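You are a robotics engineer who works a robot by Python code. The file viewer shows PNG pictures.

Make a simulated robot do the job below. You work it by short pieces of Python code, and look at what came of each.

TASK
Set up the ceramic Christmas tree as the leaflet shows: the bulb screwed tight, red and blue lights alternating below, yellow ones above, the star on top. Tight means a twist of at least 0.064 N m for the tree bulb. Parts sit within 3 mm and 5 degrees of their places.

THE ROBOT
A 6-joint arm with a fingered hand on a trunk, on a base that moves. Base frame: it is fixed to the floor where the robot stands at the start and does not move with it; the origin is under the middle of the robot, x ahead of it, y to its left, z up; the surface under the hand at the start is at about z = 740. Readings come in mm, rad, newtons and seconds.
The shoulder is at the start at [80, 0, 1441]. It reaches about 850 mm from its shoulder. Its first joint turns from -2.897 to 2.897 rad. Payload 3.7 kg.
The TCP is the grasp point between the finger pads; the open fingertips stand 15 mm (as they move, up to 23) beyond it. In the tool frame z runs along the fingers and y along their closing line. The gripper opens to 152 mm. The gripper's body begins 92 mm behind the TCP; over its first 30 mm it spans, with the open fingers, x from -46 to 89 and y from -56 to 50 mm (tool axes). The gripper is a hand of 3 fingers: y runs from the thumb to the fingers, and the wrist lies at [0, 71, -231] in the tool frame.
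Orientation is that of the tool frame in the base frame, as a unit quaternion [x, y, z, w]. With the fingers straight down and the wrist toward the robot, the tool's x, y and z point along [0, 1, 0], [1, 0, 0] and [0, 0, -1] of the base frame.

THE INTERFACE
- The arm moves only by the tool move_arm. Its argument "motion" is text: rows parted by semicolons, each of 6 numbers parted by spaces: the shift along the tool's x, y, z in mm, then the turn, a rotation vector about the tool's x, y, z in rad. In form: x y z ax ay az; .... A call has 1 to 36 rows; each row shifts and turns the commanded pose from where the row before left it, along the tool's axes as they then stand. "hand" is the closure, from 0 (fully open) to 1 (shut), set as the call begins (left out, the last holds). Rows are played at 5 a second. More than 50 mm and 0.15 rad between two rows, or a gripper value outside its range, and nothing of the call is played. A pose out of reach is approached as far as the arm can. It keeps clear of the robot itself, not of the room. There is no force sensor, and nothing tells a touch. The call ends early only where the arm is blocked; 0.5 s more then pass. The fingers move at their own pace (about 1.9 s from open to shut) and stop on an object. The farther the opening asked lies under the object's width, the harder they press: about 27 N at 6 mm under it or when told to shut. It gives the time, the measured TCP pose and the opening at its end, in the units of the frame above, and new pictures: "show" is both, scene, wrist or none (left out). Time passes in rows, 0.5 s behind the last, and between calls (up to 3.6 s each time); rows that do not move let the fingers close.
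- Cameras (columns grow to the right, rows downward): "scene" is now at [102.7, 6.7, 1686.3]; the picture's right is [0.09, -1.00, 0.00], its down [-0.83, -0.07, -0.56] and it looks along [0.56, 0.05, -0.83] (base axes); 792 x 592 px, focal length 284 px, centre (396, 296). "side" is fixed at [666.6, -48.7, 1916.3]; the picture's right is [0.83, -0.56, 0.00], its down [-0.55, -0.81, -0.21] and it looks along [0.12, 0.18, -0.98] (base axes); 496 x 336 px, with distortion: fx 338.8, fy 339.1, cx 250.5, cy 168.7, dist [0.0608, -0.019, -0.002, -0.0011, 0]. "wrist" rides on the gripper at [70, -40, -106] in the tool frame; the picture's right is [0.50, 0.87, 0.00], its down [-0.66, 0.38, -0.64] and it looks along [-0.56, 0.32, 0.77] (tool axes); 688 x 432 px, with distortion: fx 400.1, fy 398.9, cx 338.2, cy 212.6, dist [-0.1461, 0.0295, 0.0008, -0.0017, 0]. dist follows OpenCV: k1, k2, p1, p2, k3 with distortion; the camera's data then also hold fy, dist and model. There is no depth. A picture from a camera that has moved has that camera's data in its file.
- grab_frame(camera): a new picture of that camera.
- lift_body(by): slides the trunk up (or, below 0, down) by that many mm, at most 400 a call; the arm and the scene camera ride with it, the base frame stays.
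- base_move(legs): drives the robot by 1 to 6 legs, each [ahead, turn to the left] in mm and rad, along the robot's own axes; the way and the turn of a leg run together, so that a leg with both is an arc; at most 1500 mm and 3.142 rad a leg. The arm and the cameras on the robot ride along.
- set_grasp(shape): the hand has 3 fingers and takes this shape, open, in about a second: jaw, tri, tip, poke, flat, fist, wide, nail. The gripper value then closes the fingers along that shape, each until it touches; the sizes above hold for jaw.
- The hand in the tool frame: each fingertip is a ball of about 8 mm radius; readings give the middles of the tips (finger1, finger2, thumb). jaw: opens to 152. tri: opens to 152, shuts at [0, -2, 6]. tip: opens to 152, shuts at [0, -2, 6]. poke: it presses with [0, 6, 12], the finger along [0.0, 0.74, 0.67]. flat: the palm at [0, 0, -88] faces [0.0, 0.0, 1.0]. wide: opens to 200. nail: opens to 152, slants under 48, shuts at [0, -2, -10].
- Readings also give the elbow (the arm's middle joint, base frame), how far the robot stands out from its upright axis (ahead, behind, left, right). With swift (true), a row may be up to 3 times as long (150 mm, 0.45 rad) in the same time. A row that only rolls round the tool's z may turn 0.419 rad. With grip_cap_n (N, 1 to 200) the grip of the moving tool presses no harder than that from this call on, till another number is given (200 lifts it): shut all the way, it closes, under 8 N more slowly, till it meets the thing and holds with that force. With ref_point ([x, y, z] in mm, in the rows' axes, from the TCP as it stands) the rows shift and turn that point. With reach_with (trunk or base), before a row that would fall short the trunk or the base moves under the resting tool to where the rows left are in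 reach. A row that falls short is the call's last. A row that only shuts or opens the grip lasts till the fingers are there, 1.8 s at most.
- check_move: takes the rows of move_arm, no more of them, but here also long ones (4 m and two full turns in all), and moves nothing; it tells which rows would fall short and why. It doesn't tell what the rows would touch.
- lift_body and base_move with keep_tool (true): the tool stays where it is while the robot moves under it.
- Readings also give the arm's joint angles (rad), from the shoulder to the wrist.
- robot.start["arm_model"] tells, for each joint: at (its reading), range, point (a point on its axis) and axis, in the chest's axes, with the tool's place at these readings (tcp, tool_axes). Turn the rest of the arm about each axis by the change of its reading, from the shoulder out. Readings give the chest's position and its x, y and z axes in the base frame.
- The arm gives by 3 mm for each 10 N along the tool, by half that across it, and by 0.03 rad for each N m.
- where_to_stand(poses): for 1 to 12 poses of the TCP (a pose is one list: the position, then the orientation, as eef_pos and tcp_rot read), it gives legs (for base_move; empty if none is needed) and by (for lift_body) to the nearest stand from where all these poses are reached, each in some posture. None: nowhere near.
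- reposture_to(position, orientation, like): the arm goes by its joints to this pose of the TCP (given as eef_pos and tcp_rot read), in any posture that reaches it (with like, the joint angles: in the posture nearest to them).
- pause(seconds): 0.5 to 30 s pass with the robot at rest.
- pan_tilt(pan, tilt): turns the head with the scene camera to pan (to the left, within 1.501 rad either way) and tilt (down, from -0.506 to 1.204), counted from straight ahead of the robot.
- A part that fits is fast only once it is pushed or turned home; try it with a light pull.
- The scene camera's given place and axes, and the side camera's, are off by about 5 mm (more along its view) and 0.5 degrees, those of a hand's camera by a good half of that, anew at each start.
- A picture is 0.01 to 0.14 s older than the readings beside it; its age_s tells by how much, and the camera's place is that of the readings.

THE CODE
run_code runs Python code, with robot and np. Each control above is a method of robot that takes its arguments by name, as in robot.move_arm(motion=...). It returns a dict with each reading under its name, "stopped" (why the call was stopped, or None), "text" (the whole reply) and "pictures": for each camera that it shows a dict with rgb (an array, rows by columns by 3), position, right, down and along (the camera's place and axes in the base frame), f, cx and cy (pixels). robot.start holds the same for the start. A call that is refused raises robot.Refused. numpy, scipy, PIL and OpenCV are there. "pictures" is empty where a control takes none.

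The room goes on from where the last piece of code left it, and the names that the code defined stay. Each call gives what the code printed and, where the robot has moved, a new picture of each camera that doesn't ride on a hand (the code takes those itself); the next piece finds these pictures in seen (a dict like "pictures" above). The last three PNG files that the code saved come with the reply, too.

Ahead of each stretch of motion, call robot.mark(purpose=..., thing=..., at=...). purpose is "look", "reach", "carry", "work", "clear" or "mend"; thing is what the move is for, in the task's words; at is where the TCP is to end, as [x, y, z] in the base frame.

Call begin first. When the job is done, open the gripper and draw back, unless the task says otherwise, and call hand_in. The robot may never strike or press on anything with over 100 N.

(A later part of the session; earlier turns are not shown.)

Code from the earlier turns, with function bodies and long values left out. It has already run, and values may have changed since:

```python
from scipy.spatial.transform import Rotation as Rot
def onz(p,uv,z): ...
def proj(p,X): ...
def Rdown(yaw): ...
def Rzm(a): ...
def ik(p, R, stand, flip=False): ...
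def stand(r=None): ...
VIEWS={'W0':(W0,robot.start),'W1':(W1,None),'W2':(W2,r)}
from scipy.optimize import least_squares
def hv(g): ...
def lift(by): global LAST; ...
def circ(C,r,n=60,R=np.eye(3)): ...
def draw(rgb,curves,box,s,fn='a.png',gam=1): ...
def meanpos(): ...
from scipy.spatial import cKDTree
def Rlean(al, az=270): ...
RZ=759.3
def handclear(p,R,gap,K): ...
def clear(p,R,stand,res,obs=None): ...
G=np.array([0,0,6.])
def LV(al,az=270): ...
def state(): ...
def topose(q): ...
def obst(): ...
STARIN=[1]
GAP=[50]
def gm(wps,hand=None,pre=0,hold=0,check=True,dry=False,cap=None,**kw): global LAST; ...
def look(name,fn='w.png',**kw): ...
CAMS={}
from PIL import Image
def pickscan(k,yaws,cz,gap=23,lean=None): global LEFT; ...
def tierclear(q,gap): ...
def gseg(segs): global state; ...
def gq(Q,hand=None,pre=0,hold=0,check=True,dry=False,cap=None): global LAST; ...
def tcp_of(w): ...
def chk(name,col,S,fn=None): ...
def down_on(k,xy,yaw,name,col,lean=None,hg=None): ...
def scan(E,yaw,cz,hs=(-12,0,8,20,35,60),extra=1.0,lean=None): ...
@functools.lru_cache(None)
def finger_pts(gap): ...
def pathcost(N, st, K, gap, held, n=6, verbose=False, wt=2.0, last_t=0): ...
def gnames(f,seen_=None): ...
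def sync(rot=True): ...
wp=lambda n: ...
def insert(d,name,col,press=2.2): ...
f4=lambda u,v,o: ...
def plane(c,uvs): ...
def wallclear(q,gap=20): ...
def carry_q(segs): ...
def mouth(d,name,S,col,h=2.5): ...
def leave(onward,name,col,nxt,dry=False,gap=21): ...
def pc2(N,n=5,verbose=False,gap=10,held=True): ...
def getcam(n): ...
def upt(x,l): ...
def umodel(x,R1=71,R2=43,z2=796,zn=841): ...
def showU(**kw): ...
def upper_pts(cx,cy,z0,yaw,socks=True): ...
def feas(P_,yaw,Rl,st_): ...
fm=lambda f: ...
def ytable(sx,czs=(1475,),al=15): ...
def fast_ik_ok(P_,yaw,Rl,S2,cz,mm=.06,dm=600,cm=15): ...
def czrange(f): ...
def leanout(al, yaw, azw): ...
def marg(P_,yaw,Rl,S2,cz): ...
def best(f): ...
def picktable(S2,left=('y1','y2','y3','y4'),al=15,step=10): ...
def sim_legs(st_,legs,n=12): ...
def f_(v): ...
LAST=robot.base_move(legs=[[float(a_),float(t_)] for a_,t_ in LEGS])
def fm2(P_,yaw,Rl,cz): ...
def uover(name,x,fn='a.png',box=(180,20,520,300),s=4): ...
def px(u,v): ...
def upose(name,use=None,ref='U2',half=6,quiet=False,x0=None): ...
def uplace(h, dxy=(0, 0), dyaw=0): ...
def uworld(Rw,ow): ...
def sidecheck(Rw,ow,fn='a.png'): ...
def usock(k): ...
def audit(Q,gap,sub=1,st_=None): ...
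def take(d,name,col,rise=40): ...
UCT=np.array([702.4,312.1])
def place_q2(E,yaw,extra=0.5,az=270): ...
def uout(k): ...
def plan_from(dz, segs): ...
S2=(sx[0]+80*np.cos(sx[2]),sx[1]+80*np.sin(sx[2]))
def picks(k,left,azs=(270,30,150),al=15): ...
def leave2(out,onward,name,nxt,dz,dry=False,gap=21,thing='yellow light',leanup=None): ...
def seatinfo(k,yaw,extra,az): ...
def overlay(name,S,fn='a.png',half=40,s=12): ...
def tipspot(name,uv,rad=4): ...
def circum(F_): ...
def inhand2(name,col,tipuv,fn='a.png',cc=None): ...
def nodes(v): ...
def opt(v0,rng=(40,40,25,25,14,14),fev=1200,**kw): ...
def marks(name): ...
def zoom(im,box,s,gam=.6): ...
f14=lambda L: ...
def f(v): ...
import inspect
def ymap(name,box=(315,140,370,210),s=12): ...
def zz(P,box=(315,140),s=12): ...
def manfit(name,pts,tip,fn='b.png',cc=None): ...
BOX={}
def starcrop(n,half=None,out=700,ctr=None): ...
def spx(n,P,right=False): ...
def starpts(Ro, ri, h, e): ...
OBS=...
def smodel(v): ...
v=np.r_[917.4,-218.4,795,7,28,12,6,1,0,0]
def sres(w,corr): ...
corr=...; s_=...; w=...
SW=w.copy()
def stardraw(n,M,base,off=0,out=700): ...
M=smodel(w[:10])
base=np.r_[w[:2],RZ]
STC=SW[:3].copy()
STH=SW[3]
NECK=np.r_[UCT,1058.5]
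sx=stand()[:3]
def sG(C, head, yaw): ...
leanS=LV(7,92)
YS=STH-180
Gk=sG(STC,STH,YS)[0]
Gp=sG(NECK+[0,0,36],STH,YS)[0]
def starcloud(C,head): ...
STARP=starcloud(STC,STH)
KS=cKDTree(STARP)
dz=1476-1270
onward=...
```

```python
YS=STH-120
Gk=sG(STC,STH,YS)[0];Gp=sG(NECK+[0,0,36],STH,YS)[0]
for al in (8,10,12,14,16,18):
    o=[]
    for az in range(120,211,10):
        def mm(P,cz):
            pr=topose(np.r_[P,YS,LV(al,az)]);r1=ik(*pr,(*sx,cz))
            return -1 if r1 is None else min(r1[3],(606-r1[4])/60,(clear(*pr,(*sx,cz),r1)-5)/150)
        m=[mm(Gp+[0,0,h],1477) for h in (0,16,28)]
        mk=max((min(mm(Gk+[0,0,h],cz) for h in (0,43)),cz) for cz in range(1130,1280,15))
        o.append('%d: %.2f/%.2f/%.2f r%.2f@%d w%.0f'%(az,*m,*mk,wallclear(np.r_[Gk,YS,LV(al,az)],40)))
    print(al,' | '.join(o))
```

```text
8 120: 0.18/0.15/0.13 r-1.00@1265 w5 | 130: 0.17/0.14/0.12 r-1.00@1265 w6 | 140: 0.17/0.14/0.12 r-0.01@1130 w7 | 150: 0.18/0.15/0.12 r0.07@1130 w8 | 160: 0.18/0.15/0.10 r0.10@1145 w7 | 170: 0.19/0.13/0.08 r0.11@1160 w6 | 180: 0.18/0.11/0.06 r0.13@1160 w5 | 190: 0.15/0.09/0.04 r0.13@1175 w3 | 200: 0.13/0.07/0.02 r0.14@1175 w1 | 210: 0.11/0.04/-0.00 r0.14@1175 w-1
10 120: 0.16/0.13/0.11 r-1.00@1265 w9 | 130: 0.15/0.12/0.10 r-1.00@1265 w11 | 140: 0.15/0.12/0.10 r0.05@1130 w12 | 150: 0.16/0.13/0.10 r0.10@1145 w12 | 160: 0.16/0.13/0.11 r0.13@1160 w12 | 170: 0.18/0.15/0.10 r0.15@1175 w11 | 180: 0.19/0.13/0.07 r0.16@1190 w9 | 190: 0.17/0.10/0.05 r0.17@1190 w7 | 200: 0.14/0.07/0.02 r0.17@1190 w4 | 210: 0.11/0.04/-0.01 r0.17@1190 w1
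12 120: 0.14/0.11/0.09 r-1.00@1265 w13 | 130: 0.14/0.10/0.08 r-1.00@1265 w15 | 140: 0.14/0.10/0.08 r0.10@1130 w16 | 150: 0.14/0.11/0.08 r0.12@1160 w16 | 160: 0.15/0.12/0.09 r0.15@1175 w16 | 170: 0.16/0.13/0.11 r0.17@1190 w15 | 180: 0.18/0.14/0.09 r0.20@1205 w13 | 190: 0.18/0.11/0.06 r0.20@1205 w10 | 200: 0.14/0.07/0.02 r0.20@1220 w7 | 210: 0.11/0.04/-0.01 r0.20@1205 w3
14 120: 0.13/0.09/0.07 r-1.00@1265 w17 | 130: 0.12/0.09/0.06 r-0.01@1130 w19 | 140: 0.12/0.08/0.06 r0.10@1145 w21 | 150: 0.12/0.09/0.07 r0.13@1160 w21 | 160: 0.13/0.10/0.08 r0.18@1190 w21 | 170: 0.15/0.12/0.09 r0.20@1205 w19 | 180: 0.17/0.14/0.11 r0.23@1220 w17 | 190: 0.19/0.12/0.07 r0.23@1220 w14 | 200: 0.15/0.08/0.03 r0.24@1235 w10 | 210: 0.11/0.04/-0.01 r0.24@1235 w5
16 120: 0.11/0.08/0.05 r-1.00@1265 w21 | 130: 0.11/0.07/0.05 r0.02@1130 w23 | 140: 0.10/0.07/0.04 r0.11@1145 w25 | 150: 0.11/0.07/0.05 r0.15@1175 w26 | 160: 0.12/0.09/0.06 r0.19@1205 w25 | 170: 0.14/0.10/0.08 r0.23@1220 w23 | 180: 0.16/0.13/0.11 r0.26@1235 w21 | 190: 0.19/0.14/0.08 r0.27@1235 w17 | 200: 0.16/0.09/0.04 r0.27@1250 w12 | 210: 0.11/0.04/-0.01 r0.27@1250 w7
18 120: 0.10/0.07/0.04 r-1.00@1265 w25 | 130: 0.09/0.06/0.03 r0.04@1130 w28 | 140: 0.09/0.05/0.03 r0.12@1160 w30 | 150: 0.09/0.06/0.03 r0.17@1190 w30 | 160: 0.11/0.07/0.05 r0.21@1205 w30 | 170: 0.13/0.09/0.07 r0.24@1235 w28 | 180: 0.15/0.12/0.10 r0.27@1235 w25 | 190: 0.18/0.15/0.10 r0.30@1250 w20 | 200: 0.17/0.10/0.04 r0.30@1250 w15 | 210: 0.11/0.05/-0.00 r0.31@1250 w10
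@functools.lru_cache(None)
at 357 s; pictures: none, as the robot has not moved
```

```python
sc=seen['scene'];print(sc['position'])
def rayS(uv): 
    d_=np.array(sc['right'])*(uv[0]-sc['cx'])/sc['f']+np.array(sc['down'])*(uv[1]-sc['cy'])/sc['f']+np.array(sc['along']);return d_
def line2(a1_,b1_,a2_,b2_,dz_):
    o1=np.array(sc['position']);o2=o1-[0,0,dz_];n1=np.cross(rayS(a1_),rayS(b1_));n2=np.cross(rayS(a2_),rayS(b2_))
    return [np.linalg.solve(np.array([n1,n2,[0,1,0]]),[n1@o1,n2@o2,y_]).round(0) for y_ in (-220,100)]
print('sill lower front',line2((105,228),(792,270),(30,145),(792,182),234.6))
print('sill upper front',line2((105,216),(792,257),(0,124),(792,163),234.6))
print('table back edge',onz(sc,np.array([[540,338.]]),740) if False else [ (lambda d_:np.array(sc['position'])+d_*(740-sc['position'][2])/d_[2])(rayS(u)).round(0) for u in ((540,338),(237,317))])
F_=finger_pts(40);print(F_[np.argsort(-F_[:,0])[:4]])
leanS=LV(12,170);Gk=sG(STC,STH,YS)[0]+[0,0,-2.2];print(Gk)
for gap in (20,30,36,42):
    print(gap,[round(handclear(*topose(np.r_[Gk+[0,0,h],YS,leanS]),gap,KS),1) for h in (0,10,20,30,45)],round(wallclear(np.r_[Gk,YS,leanS],gap)))
dz=1476-1190
onward=[([([668,205,1008],-76,np.array([.06,.29,0])),([760,20,1025],-100,np.array([0,.27,0])),(Gk+[-12,0,52+dz],YS,leanS)],dict(step=45,blend=60))]
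leave2(uout(2),onward,'Y4i','star',dz,dry=True)
```

```text
[ 447.2  123.1 1721. ]
sill lower front [array([1026., -220., 1163.]), array([ 988.,  100., 1164.])]
sill upper front [array([1045., -220., 1190.]), array([1004.,  100., 1193.])]
table back edge [array([1014., -317.,  740.]), array([868., 851., 740.])]
[[  70.    -40.   -110.     20.  ]
 [  47.63   27.5   -42.     12.  ]
 [  46.33   26.75  -38.67   11.83]
 [  45.9    26.5   -48.44   12.06]]
[ 920.48 -219.13  797.47]
20 [np.float64(-1.8), np.float64(-0.6), np.float64(1.1), np.float64(2.8), np.float64(9.6)] 15
30 [np.float64(1.4), np.float64(3.6), np.float64(5.8), np.float64(7.5), np.float64(12.5)] 15
36 [np.float64(3.3), np.float64(5.1), np.float64(8.6), np.float64(10.3), np.float64(14.6)] 15
42 [np.float64(5.2), np.float64(6.6), np.float64(11.4), np.float64(13.1), np.float64(16.9)] 15
vet 17 rows: joints -0.07 reach 574 leaflet 88 hand 3 (row 0) held 99 forearm 99
wall 26.72331661626273
[664. 262. 981. -67.] lean 17 j 0.20 j7 1.5 d 357 leaf 95 hand 2.6 
[ 663.  260. 1000.  -67.] lean 17 j 0.14 j7 1.6 d 341 leaf 97 hand 8.9 
[ 665.  239. 1003.  -70.] lean 17 j 0.13 j7 1.6 d 330 leaf 95 hand 10.2 
[ 674.  197. 1008.  -77.] lean 17 j 0.09 j7 1.5 d 320 leaf 96 hand 41.2 
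[ 692.  158. 1012.  -82.] lean 17 j 0.04 j7 1.5 d 324 leaf 107 hand 75.6 
[ 711.  119. 1016.  -87.] lean 16 j 0.00 j7 1.5 d 334 leaf 108 hand 111.9 
[ 730.   80. 1019.  -92.] lean 16 j -0.02 j7 1.5 d 348 leaf 95 hand 146.4 
[ 750.   42. 1025.  -97.] lean 16 j -0.02 j7 1.5 d 365 leaf 88 hand 184.4 
[ 770.    5. 1034. -100.] lean 15 j -0.04 j7 1.6 d 384 leaf 89 hand 225.6 
[ 791.  -30. 1048. -103.] lean 15 j -0.06 j7 1.6 d 407 leaf 104 hand 266.1 
[ 813.  -65. 1064. -105.] lean 14 j -0.07 j7 1.6 d 432 leaf 131 hand 286.1 
[ 834.  -99. 1080. -106.] lean 14 j -0.06 j7 1.6 d 461 leaf 166 hand 279.0 
[ 855. -133. 1096. -108.] lean 13 j -0.04 j7 1.5 d 491 leaf 205 hand 278.4 
[ 877. -168. 1112. -110.] lean 13 j -0.00 j7 1.5 d 523 leaf 249 hand 283.3 
[ 898. -202. 1128. -112.] lean 12 j 0.07 j7 1.4 d 557 leaf 300 hand 292.0 
[ 905. -213. 1133. -112.] lean 12 j 0.10 j7 1.4 d 568 leaf 318 hand 296.1 
[ 908. -219. 1135. -113.] lean 12 j 0.11 j7 1.4 d 574 leaf 327 hand 298.5
at 357 s; pictures: none, as the robot has not moved
```

```python
dz=1476-1238
onward=[([([668,205,1003],-82,np.array([.03,.29,0])),([760,20,990],-109,np.array([-.06,.27,0])),([845,-115,1020],-113,np.array([-.03,.24,0])),(Gk+[0,0,48+dz],YS,leanS)],dict(step=45,blend=60))]
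leave2(uout(2),onward,'Y4i','star',dz,dry=True)
```

```text
vet 18 rows: joints 0.14 reach 595 leaflet 86 hand 3 (row 0) held 99 forearm 99
wall 14.818554711500823
[664. 262. 981. -67.] lean 17 j 0.20 j7 1.5 d 357 leaf 95 hand 2.6 
[ 663.  260. 1000.  -67.] lean 17 j 0.14 j7 1.6 d 341 leaf 97 hand 8.9 
[ 664.  247. 1000.  -70.] lean 17 j 0.16 j7 1.6 d 333 leaf 94 hand 7.2 
[ 667.  221. 1002.  -77.] lean 17 j 0.20 j7 1.6 d 320 leaf 90 hand 18.3 
[ 679.  186. 1001.  -84.] lean 16 j 0.20 j7 1.6 d 317 leaf 93 hand 43.6 
[697. 147. 999. -90.] lean 16 j 0.18 j7 1.6 d 325 leaf 103 hand 76.3 
[716. 109. 996. -96.] lean 16 j 0.17 j7 1.6 d 339 leaf 118 hand 106.4 
[ 734.   71.  994. -101.] lean 16 j 0.17 j7 1.6 d 356 leaf 104 hand 141.4 
[ 754.   34.  993. -106.] lean 16 j 0.17 j7 1.6 d 375 leaf 92 hand 174.6 
[ 775.   -3.  996. -109.] lean 15 j 0.16 j7 1.6 d 398 leaf 86 hand 212.4 
[ 797.  -39. 1003. -111.] lean 15 j 0.15 j7 1.6 d 424 leaf 94 hand 253.0 
[ 819.  -74. 1011. -112.] lean 14 j 0.14 j7 1.5 d 453 leaf 115 hand 237.0 
[ 842. -109. 1022. -113.] lean 14 j 0.14 j7 1.5 d 482 leaf 147 hand 222.4 
[ 864. -142. 1037. -113.] lean 13 j 0.15 j7 1.5 d 513 leaf 188 hand 219.1 
[ 887. -173. 1055. -113.] lean 13 j 0.17 j7 1.4 d 544 leaf 237 hand 226.2 
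[ 909. -204. 1074. -113.] lean 12 j 0.23 j7 1.3 d 577 leaf 298 hand 237.6 
[ 917. -214. 1080. -113.] lean 12 j 0.26 j7 1.3 d 589 leaf 321 hand 242.9 
[ 920. -219. 1083. -113.] lean 12 j 0.29 j7 1.2 d 595 leaf 334 hand 245.8
at 357 s; pictures: none, as the robot has not moved
```

```python
onward=[([([668,205,1003],-82,np.array([.03,.29,0])),([760,20,992],-109,np.array([-.06,.27,0])),([845,-115,1020],-113,np.array([-.03,.24,0])),(Gk+[-2,0,48+dz],YS,leanS)],dict(step=45,blend=60))]
sync(False);q=state();out=uout(2)
Q=gseg([([(q[:3]+out*1.2+[0,0,9],q[3],q[4:])],dict(step=10)),([(q[:3]+out*4+[0,0,28],q[3],q[4:])],dict(step=20))]+onward)
Q=np.vstack([Q[:-1],(Q[-2]+2*Q[-1])/3,Q[-1]])
assert gq(Q,hand=hv(21),dry=True)
robot.mark(purpose='clear',thing='yellow light',at=tcp_of(Q[1]))
gq(Q[:2],hand=hv(21),pre=1);look('Y4i',fn='b.png')
robot.mark(purpose='reach',thing='star',at=tcp_of(Q[-1]-[0,0,dz,0,0,0,0]))
gq(Q[2:5],hand=hv(21)) if False else None
print('open-hand clearance',[round(handclear(*topose(x),g_,obst()),1) for x,g_ in zip(Q[2:6],(30,42,42,42))])
assert min(handclear(*topose(x),g_,obst()) for x,g_ in zip(Q[1:6],(30,42,42,42,42)))>2.5
gq(Q[2:],hand=hv(42));lift(-dz)
p,c=look('Sa')
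```

```text
vet 18 rows: joints 0.14 reach 593 leaflet 86 hand 3 (row 0) held 99 forearm 99
vet 2 rows: joints 0.14 reach 357 leaflet 95 hand 3 (row 0) held 99 forearm 99
t 358.6 cmd [ 661.43  258.62 1005.42] yaw -67.0 | cam [ 0.7 -0.3  0.9] eef [ 1.7 -1.2 -1.5] fk [ 0.3 -1.4 -0.4] | rot [ 5. -1.  2.] gap 21.1 cz 1475.8 
open-hand clearance [np.float64(9.0), np.float64(11.7), np.float64(37.6), np.float64(71.2)]
vet 16 rows: joints 0.14 reach 593 leaflet 86 hand 12 (row 1) held 99 forearm 99
t 362.3 cmd [ 917.26 -218.86 1089.33] yaw -112.7 | cam [ 3.1 -0.4 -1.3] eef [ 1.1  0.9 -3. ] fk [ 1.6 -0.1 -2.7] | rot [1. 3. 7.] gap 42.8 cz 1475.8 
t 365.6 cmd [ 917.26 -218.86  851.33] yaw -112.7 | cam [ 1.1  1.4 -0.8] eef [ 1.4  1.3 -1.6] fk [ 0.9  0.4 -1.6] | rot [1. 2. 6.] gap 42.8 cz 1239.3
at 366 s; pictures: scene, side, b.png, w.png
```

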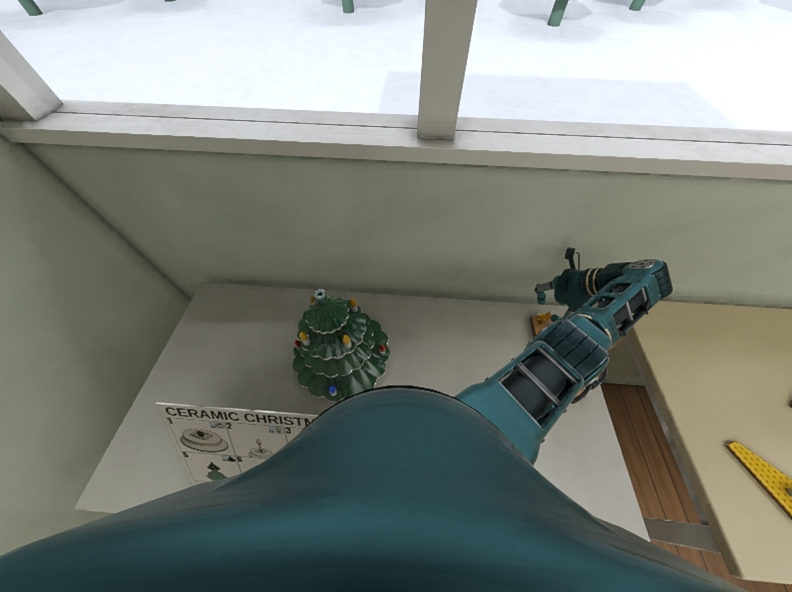

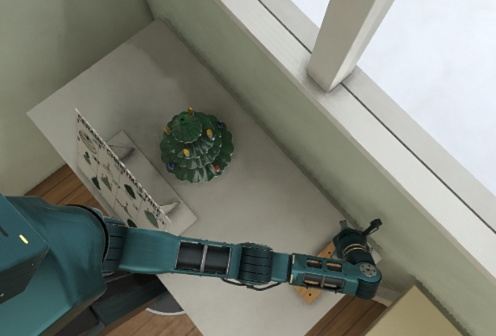

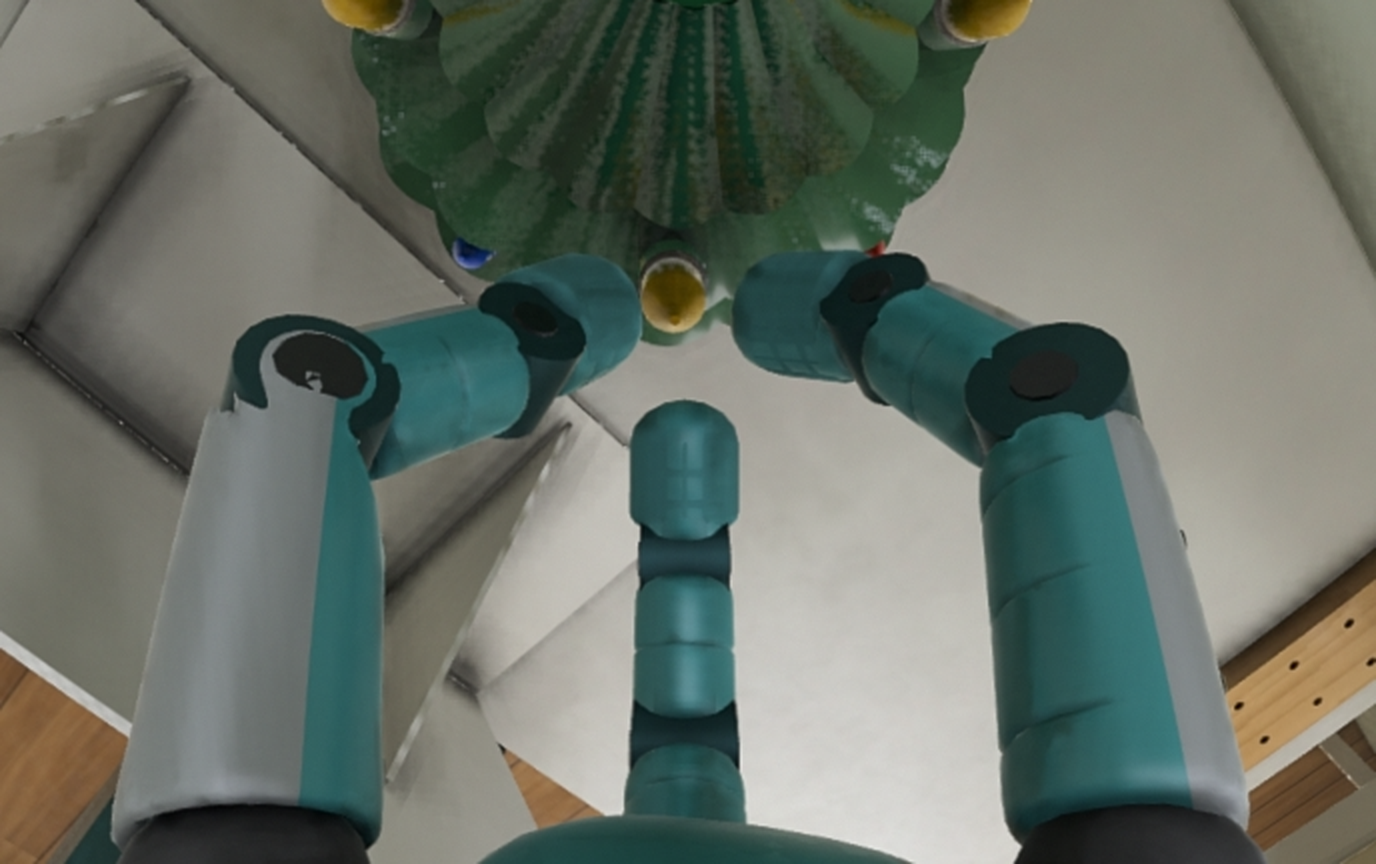

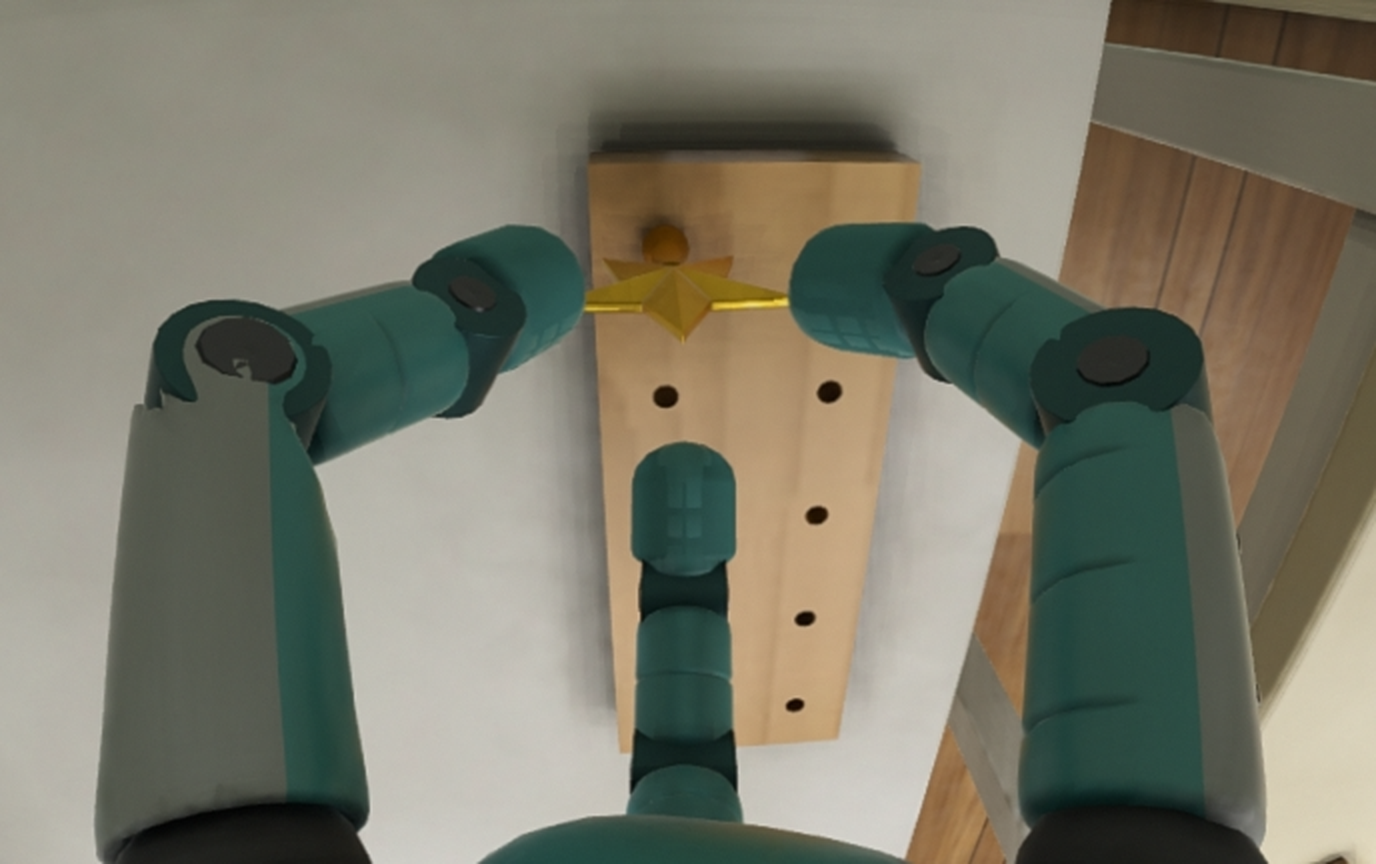

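```python
def starlines(c,C,R_,pin=True):
    P=starpts(28.85,12.94,6,1.1);M={k:C+R_@v_ for k,v_ in P.items()};ex=[]
    ex.append((proj(c,np.array([M['f'+str(k%10)] for k in range(11)])),(0,200,255)))
    ex.append((proj(c,np.array([M['af']+[0,-.4,0],M['af']+[0,.4,0]])),(255,0,0)))
    for r_,h_ in ((6,-36),(4,-31))+(((3,-47.1),) if pin else ()): ex.append((proj(c,circ([0,0,h_],r_)@R_.T+C),(255,0,255)))
    return ex
draw(p['rgb'],starlines(c,STC,Rzm(np.radians(STH)),False),(280,100,410,190),10,None,1).save('a.png')
Image.fromarray(p['rgb'][100:190,280:410]).resize((1300,900),Image.LANCZOS).save('b.png')
Gm_=CAMS['Sa'][1]+CAMS['Sa'][2]@G;print(Gm_,Gk,LAST['fingertips'])
```

```text
[ 919.59 -218.1   844.13] [ 920.48 -219.13  797.47] [[24.7, 14.9, 6.7], [-25.6, 14.7, 5.6], [-0.1, -29.2, 6.1]]
at 366 s; pictures: a.png, b.png
```

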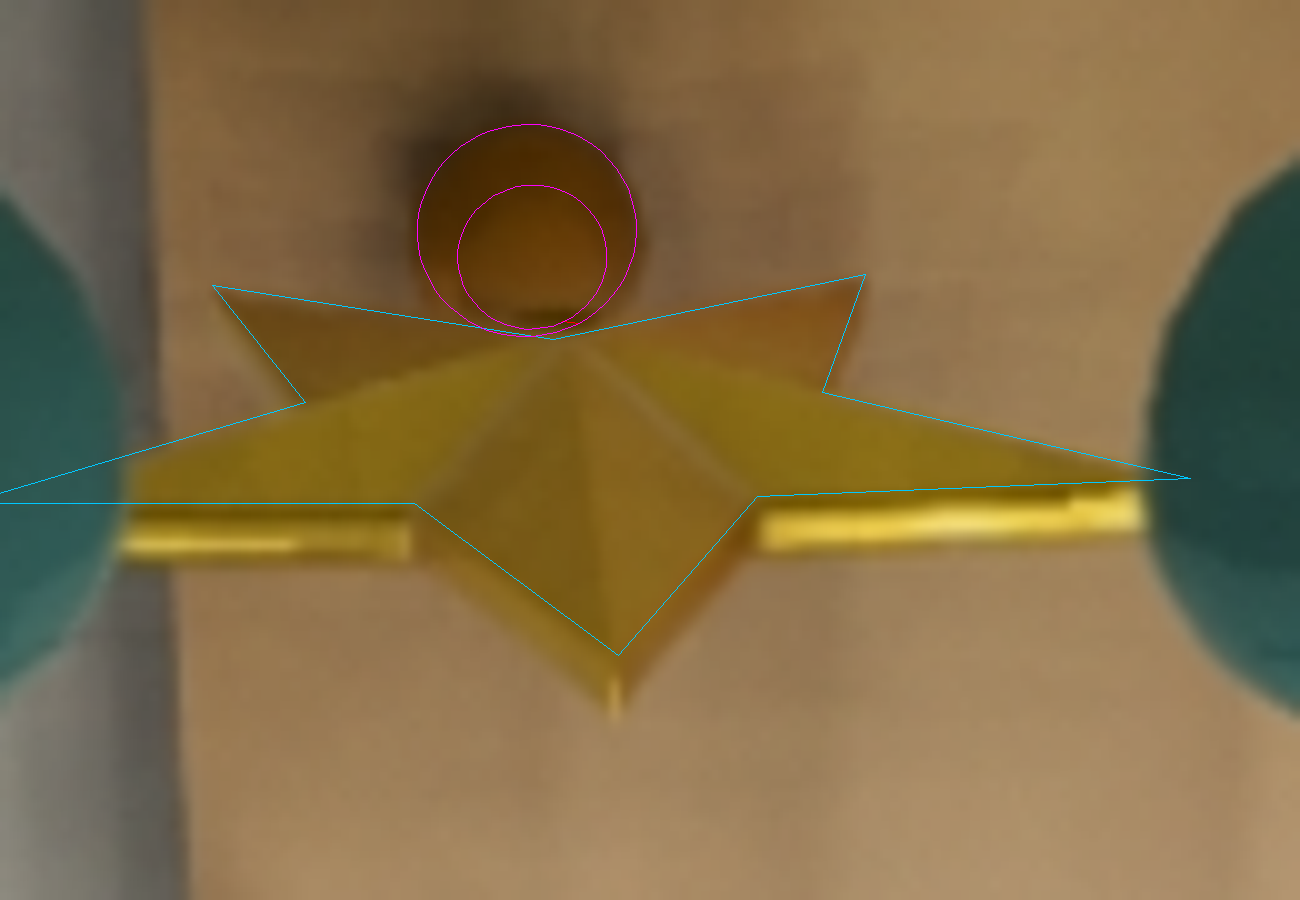

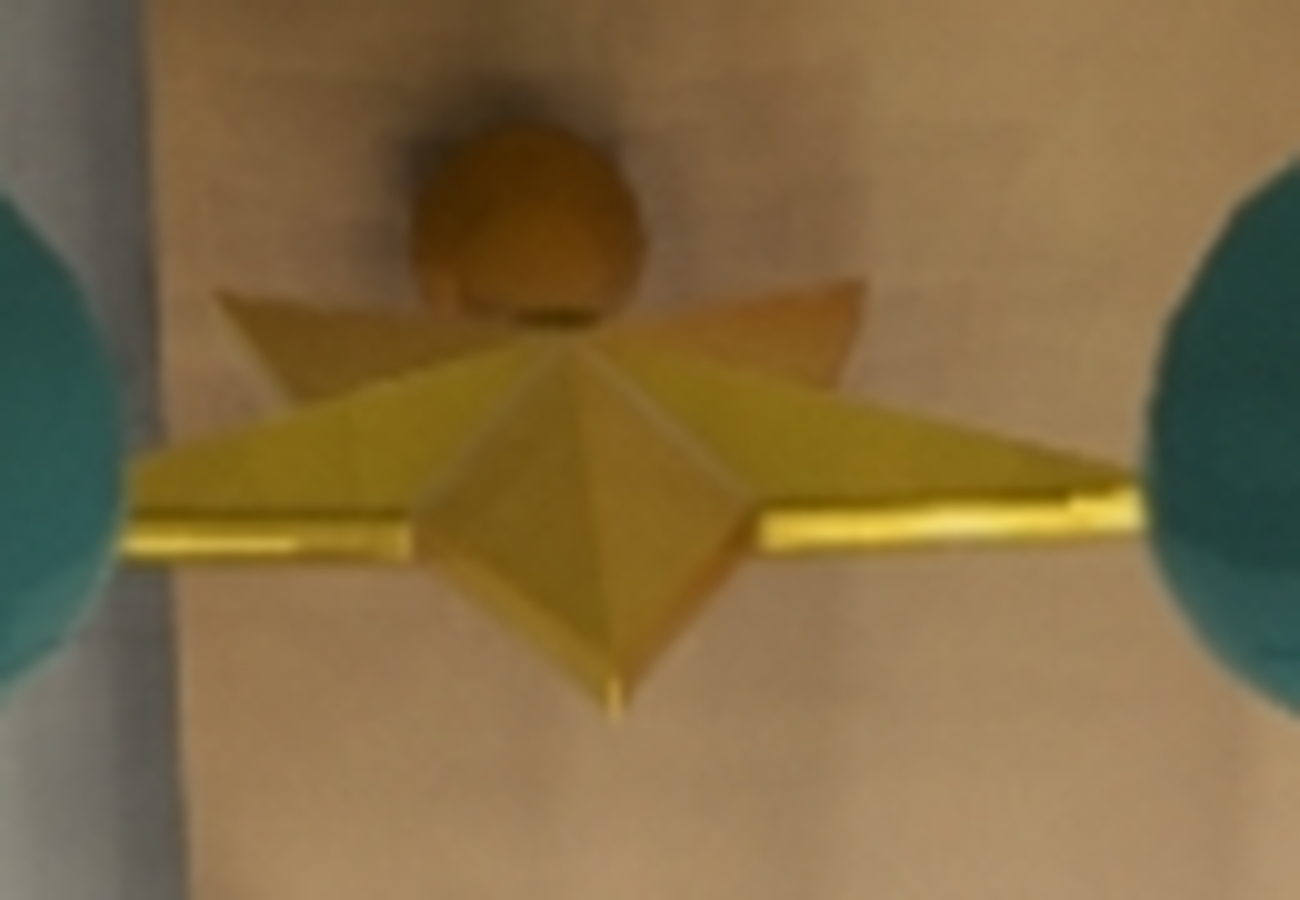

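```python
STARIN[0]=0
robot.mark(purpose='reach',thing='star',at=[round(float(v),1) for v in meanpos()-[0,0,46.5]])
lift(-46.5)
p,c=look('Sb')
draw(p['rgb'],starlines(c,STC,Rzm(np.radians(STH)),False),(260,110,430,240),8,None,1).save('a.png')
Gm_=CAMS['Sb'][1]+CAMS['Sb'][2]@G;print(Gm_,Gk,LAST['fingertips'])
```

```text
t 366.8 cmd [ 917.26 -218.86  804.83] yaw -112.7 | cam [ 2.2 -0.5  0.1] eef [ 2.6  0.5 -2.1] fk [ 1.9 -0.2 -1.9] | rot [1. 2. 6.] gap 42.8 cz 1190.7 
[ 920.7  -219.2   797.65] [ 920.48 -219.13  797.47] [[24.7, 14.9, 6.7], [-25.6, 14.7, 5.6], [-0.1, -29.2, 6.1]]
at 367 s; pictures: scene, side, w.png, a.png
```

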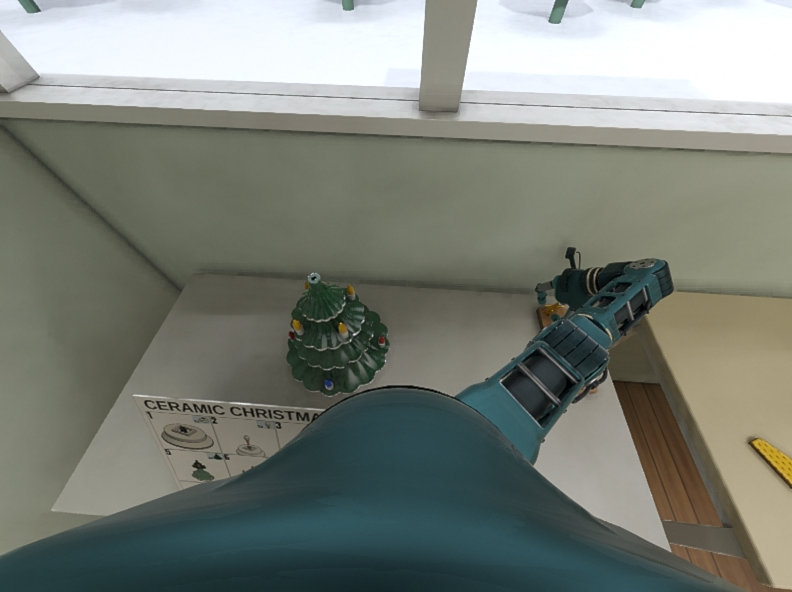

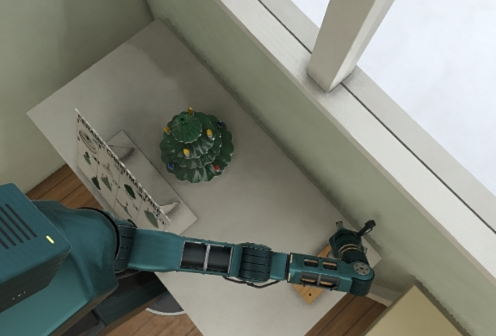

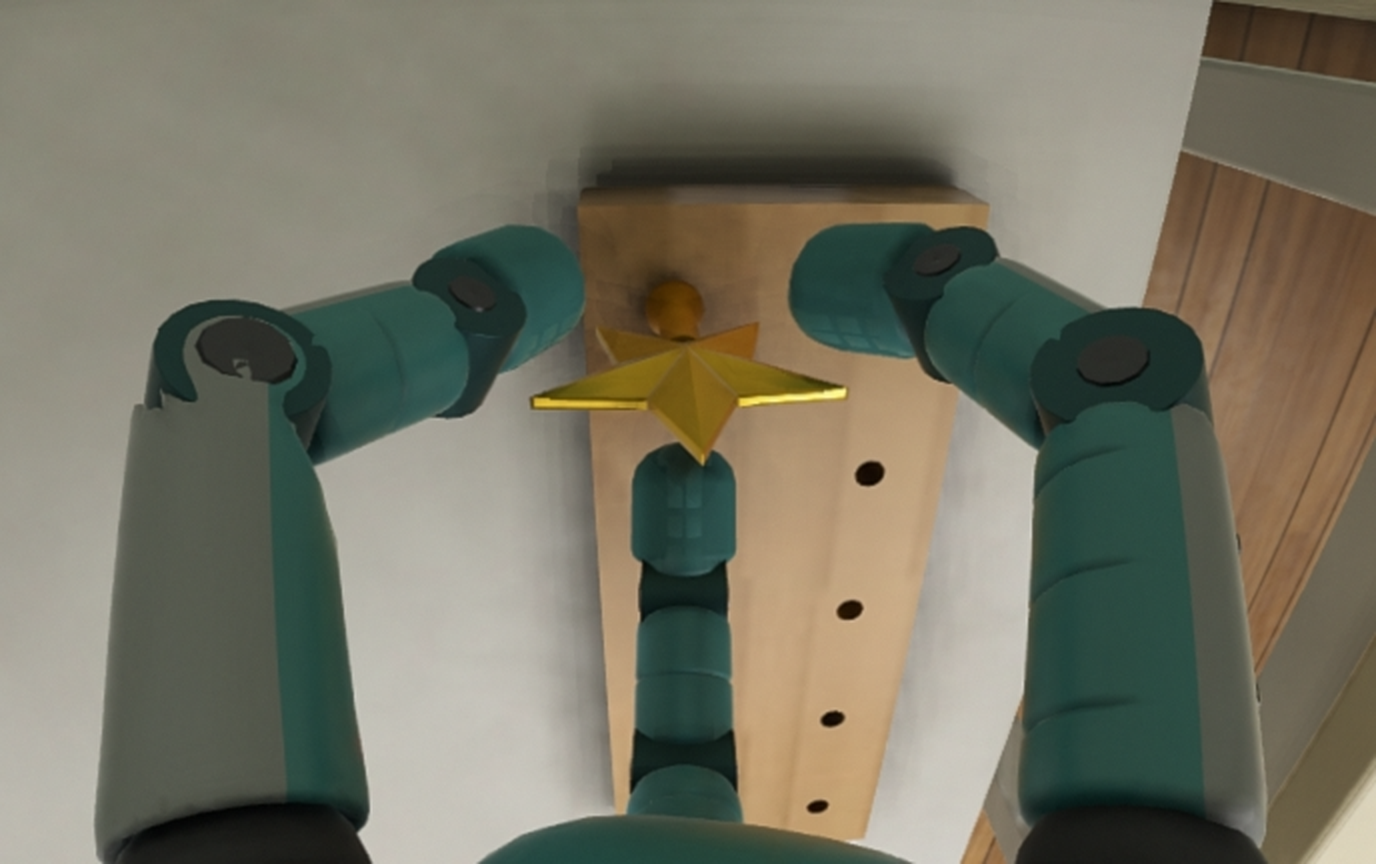

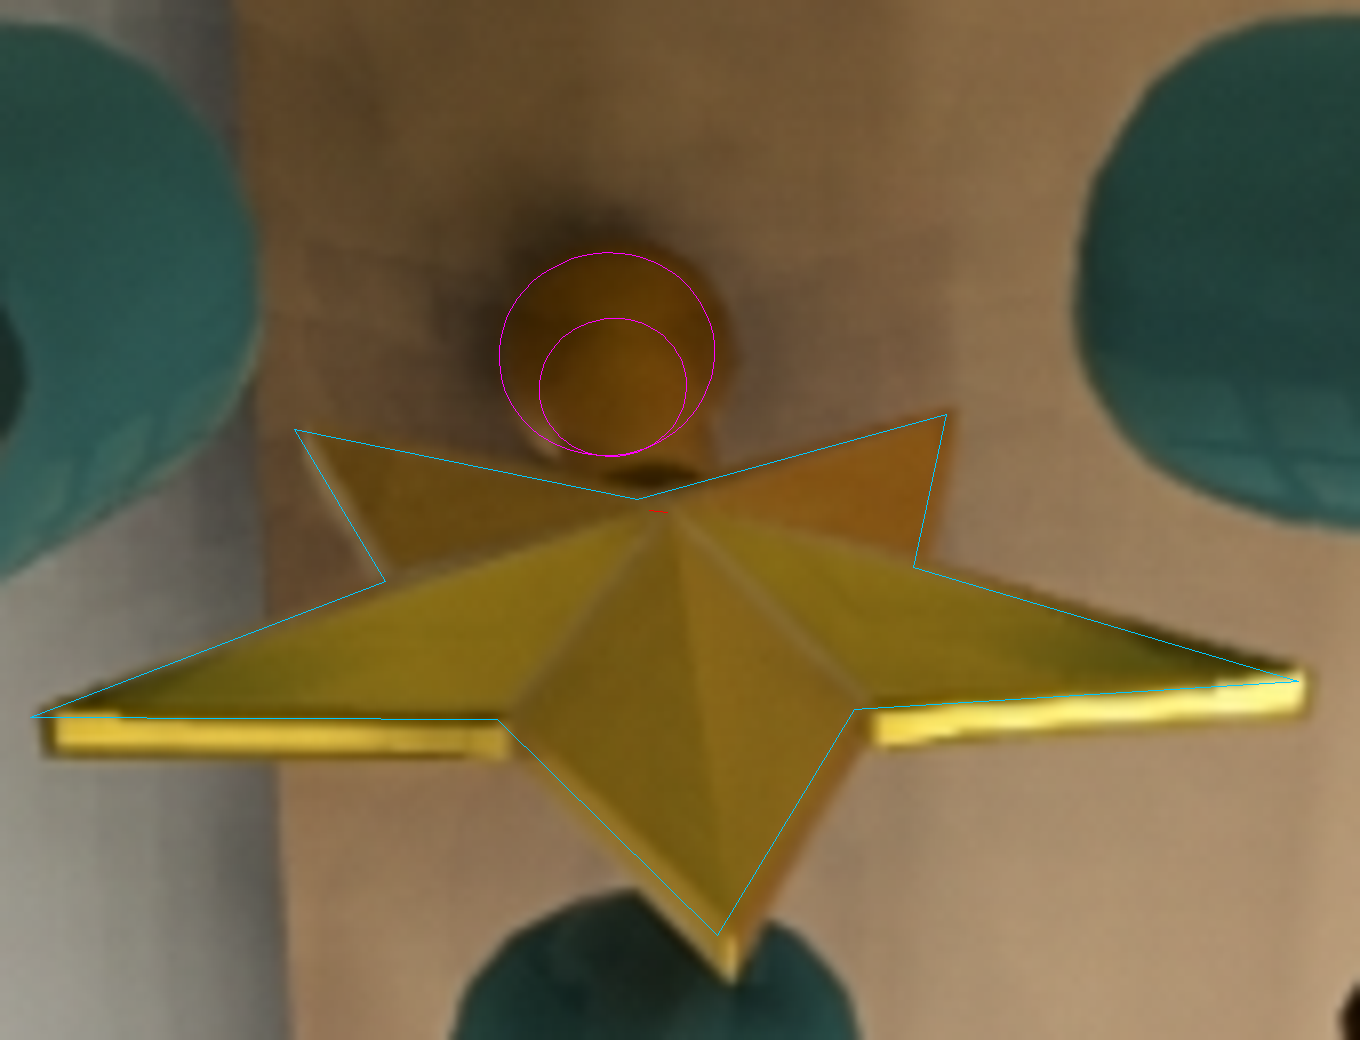

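```python
sync(False);q=state();w_=(q[:3]+[0,-.4,0],q[3],q[4:]);robot.mark(purpose='reach',thing='star',at=tcp_of(w_))
gm([w_],hand=1,cap=7,hold=7,check=False);GAP[0]=20
print(LAST['fingertips'],LAST['finger_gap'])
p,c=look('Sc')
draw(p['rgb'],starlines(c,STC,Rzm(np.radians(STH)),False),(260,110,430,240),8,None,1).save('a.png')
print(CAMS['Sc'][1]+CAMS['Sc'][2]@G)
```

```text
vet 1 rows: joints 0.29 reach 594 leaflet 89 hand 398 (row 0) held 99 forearm 99
t 370.1 cmd [ 919.5  -219.34  803.53] yaw -112.7 | cam [0.1 0.4 0.4] eef [ 0.   0.6 -1.1] fk [ 0.1  0.9 -1.6] | rot [1. 5. 7.] gap 15.5 cz 1190.7 
[[11.7, 6.6, 5.6], [-10.0, 6.0, 6.3], [0.4, -14.3, 4.2]] 15.5
[ 920.76 -218.95  796.87]
at 370 s; pictures: scene, side, w.png, a.png
```

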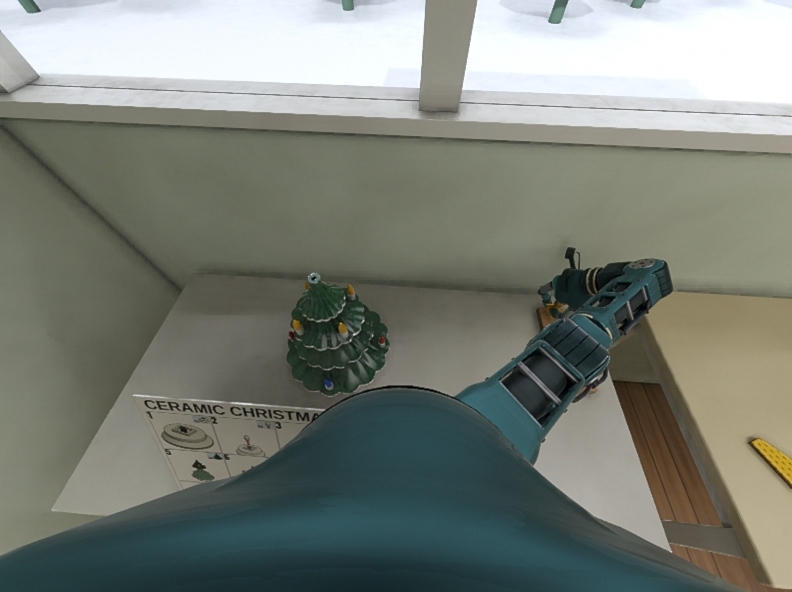

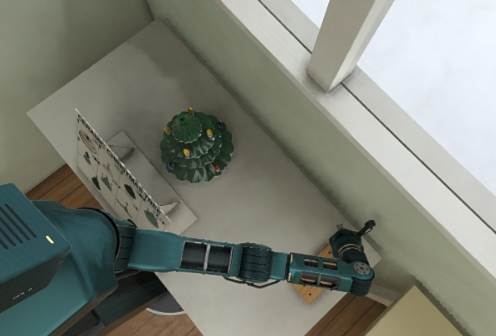

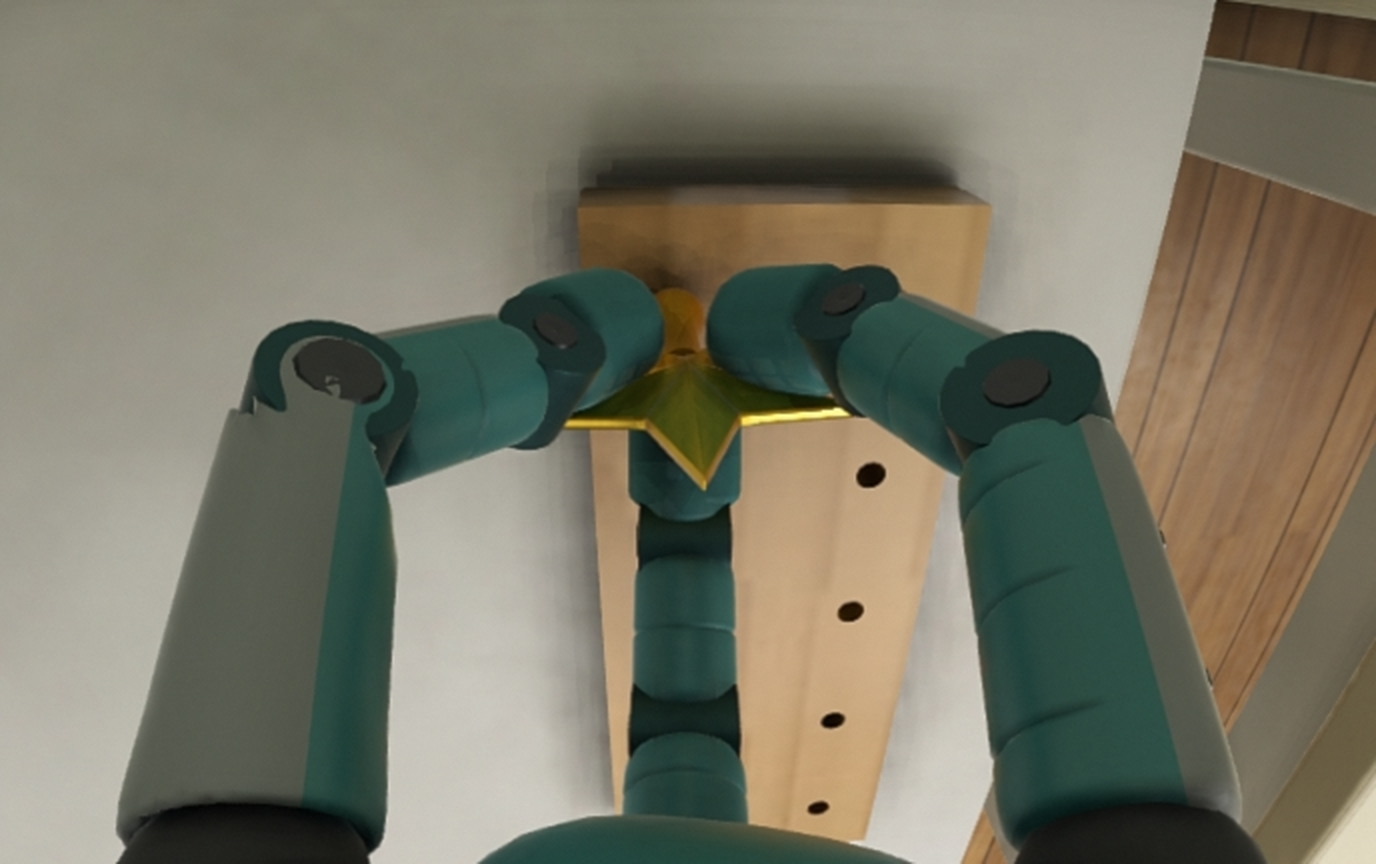

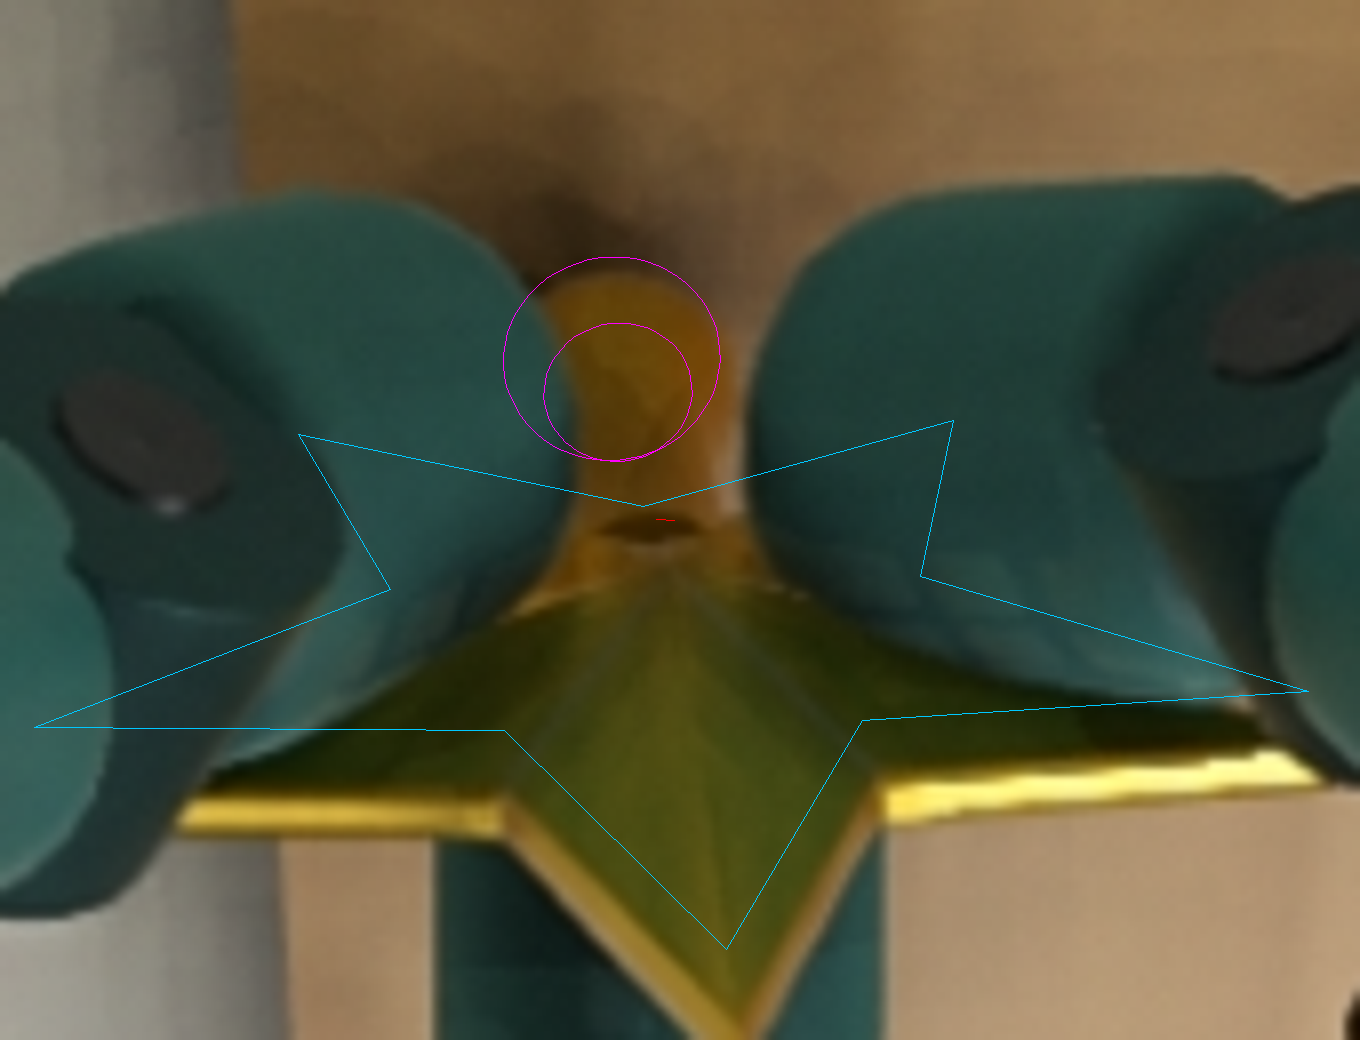

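```python
def sview(n,box=(270,120,430,260),s=8,gam=.7):
    im=VIEWS[n][0]['rgb'][box[1]:box[3],box[0]:box[2]]/255.
    return Image.fromarray((np.clip(im*1.2,0,1)**gam*255).astype(np.uint8)).resize(((box[2]-box[0])*s,(box[3]-box[1])*s),Image.LANCZOS)
sview('Sc').save('a.png');sview('Sb').save('b.png')
```

```text
at 370 s; pictures: a.png, b.png
```

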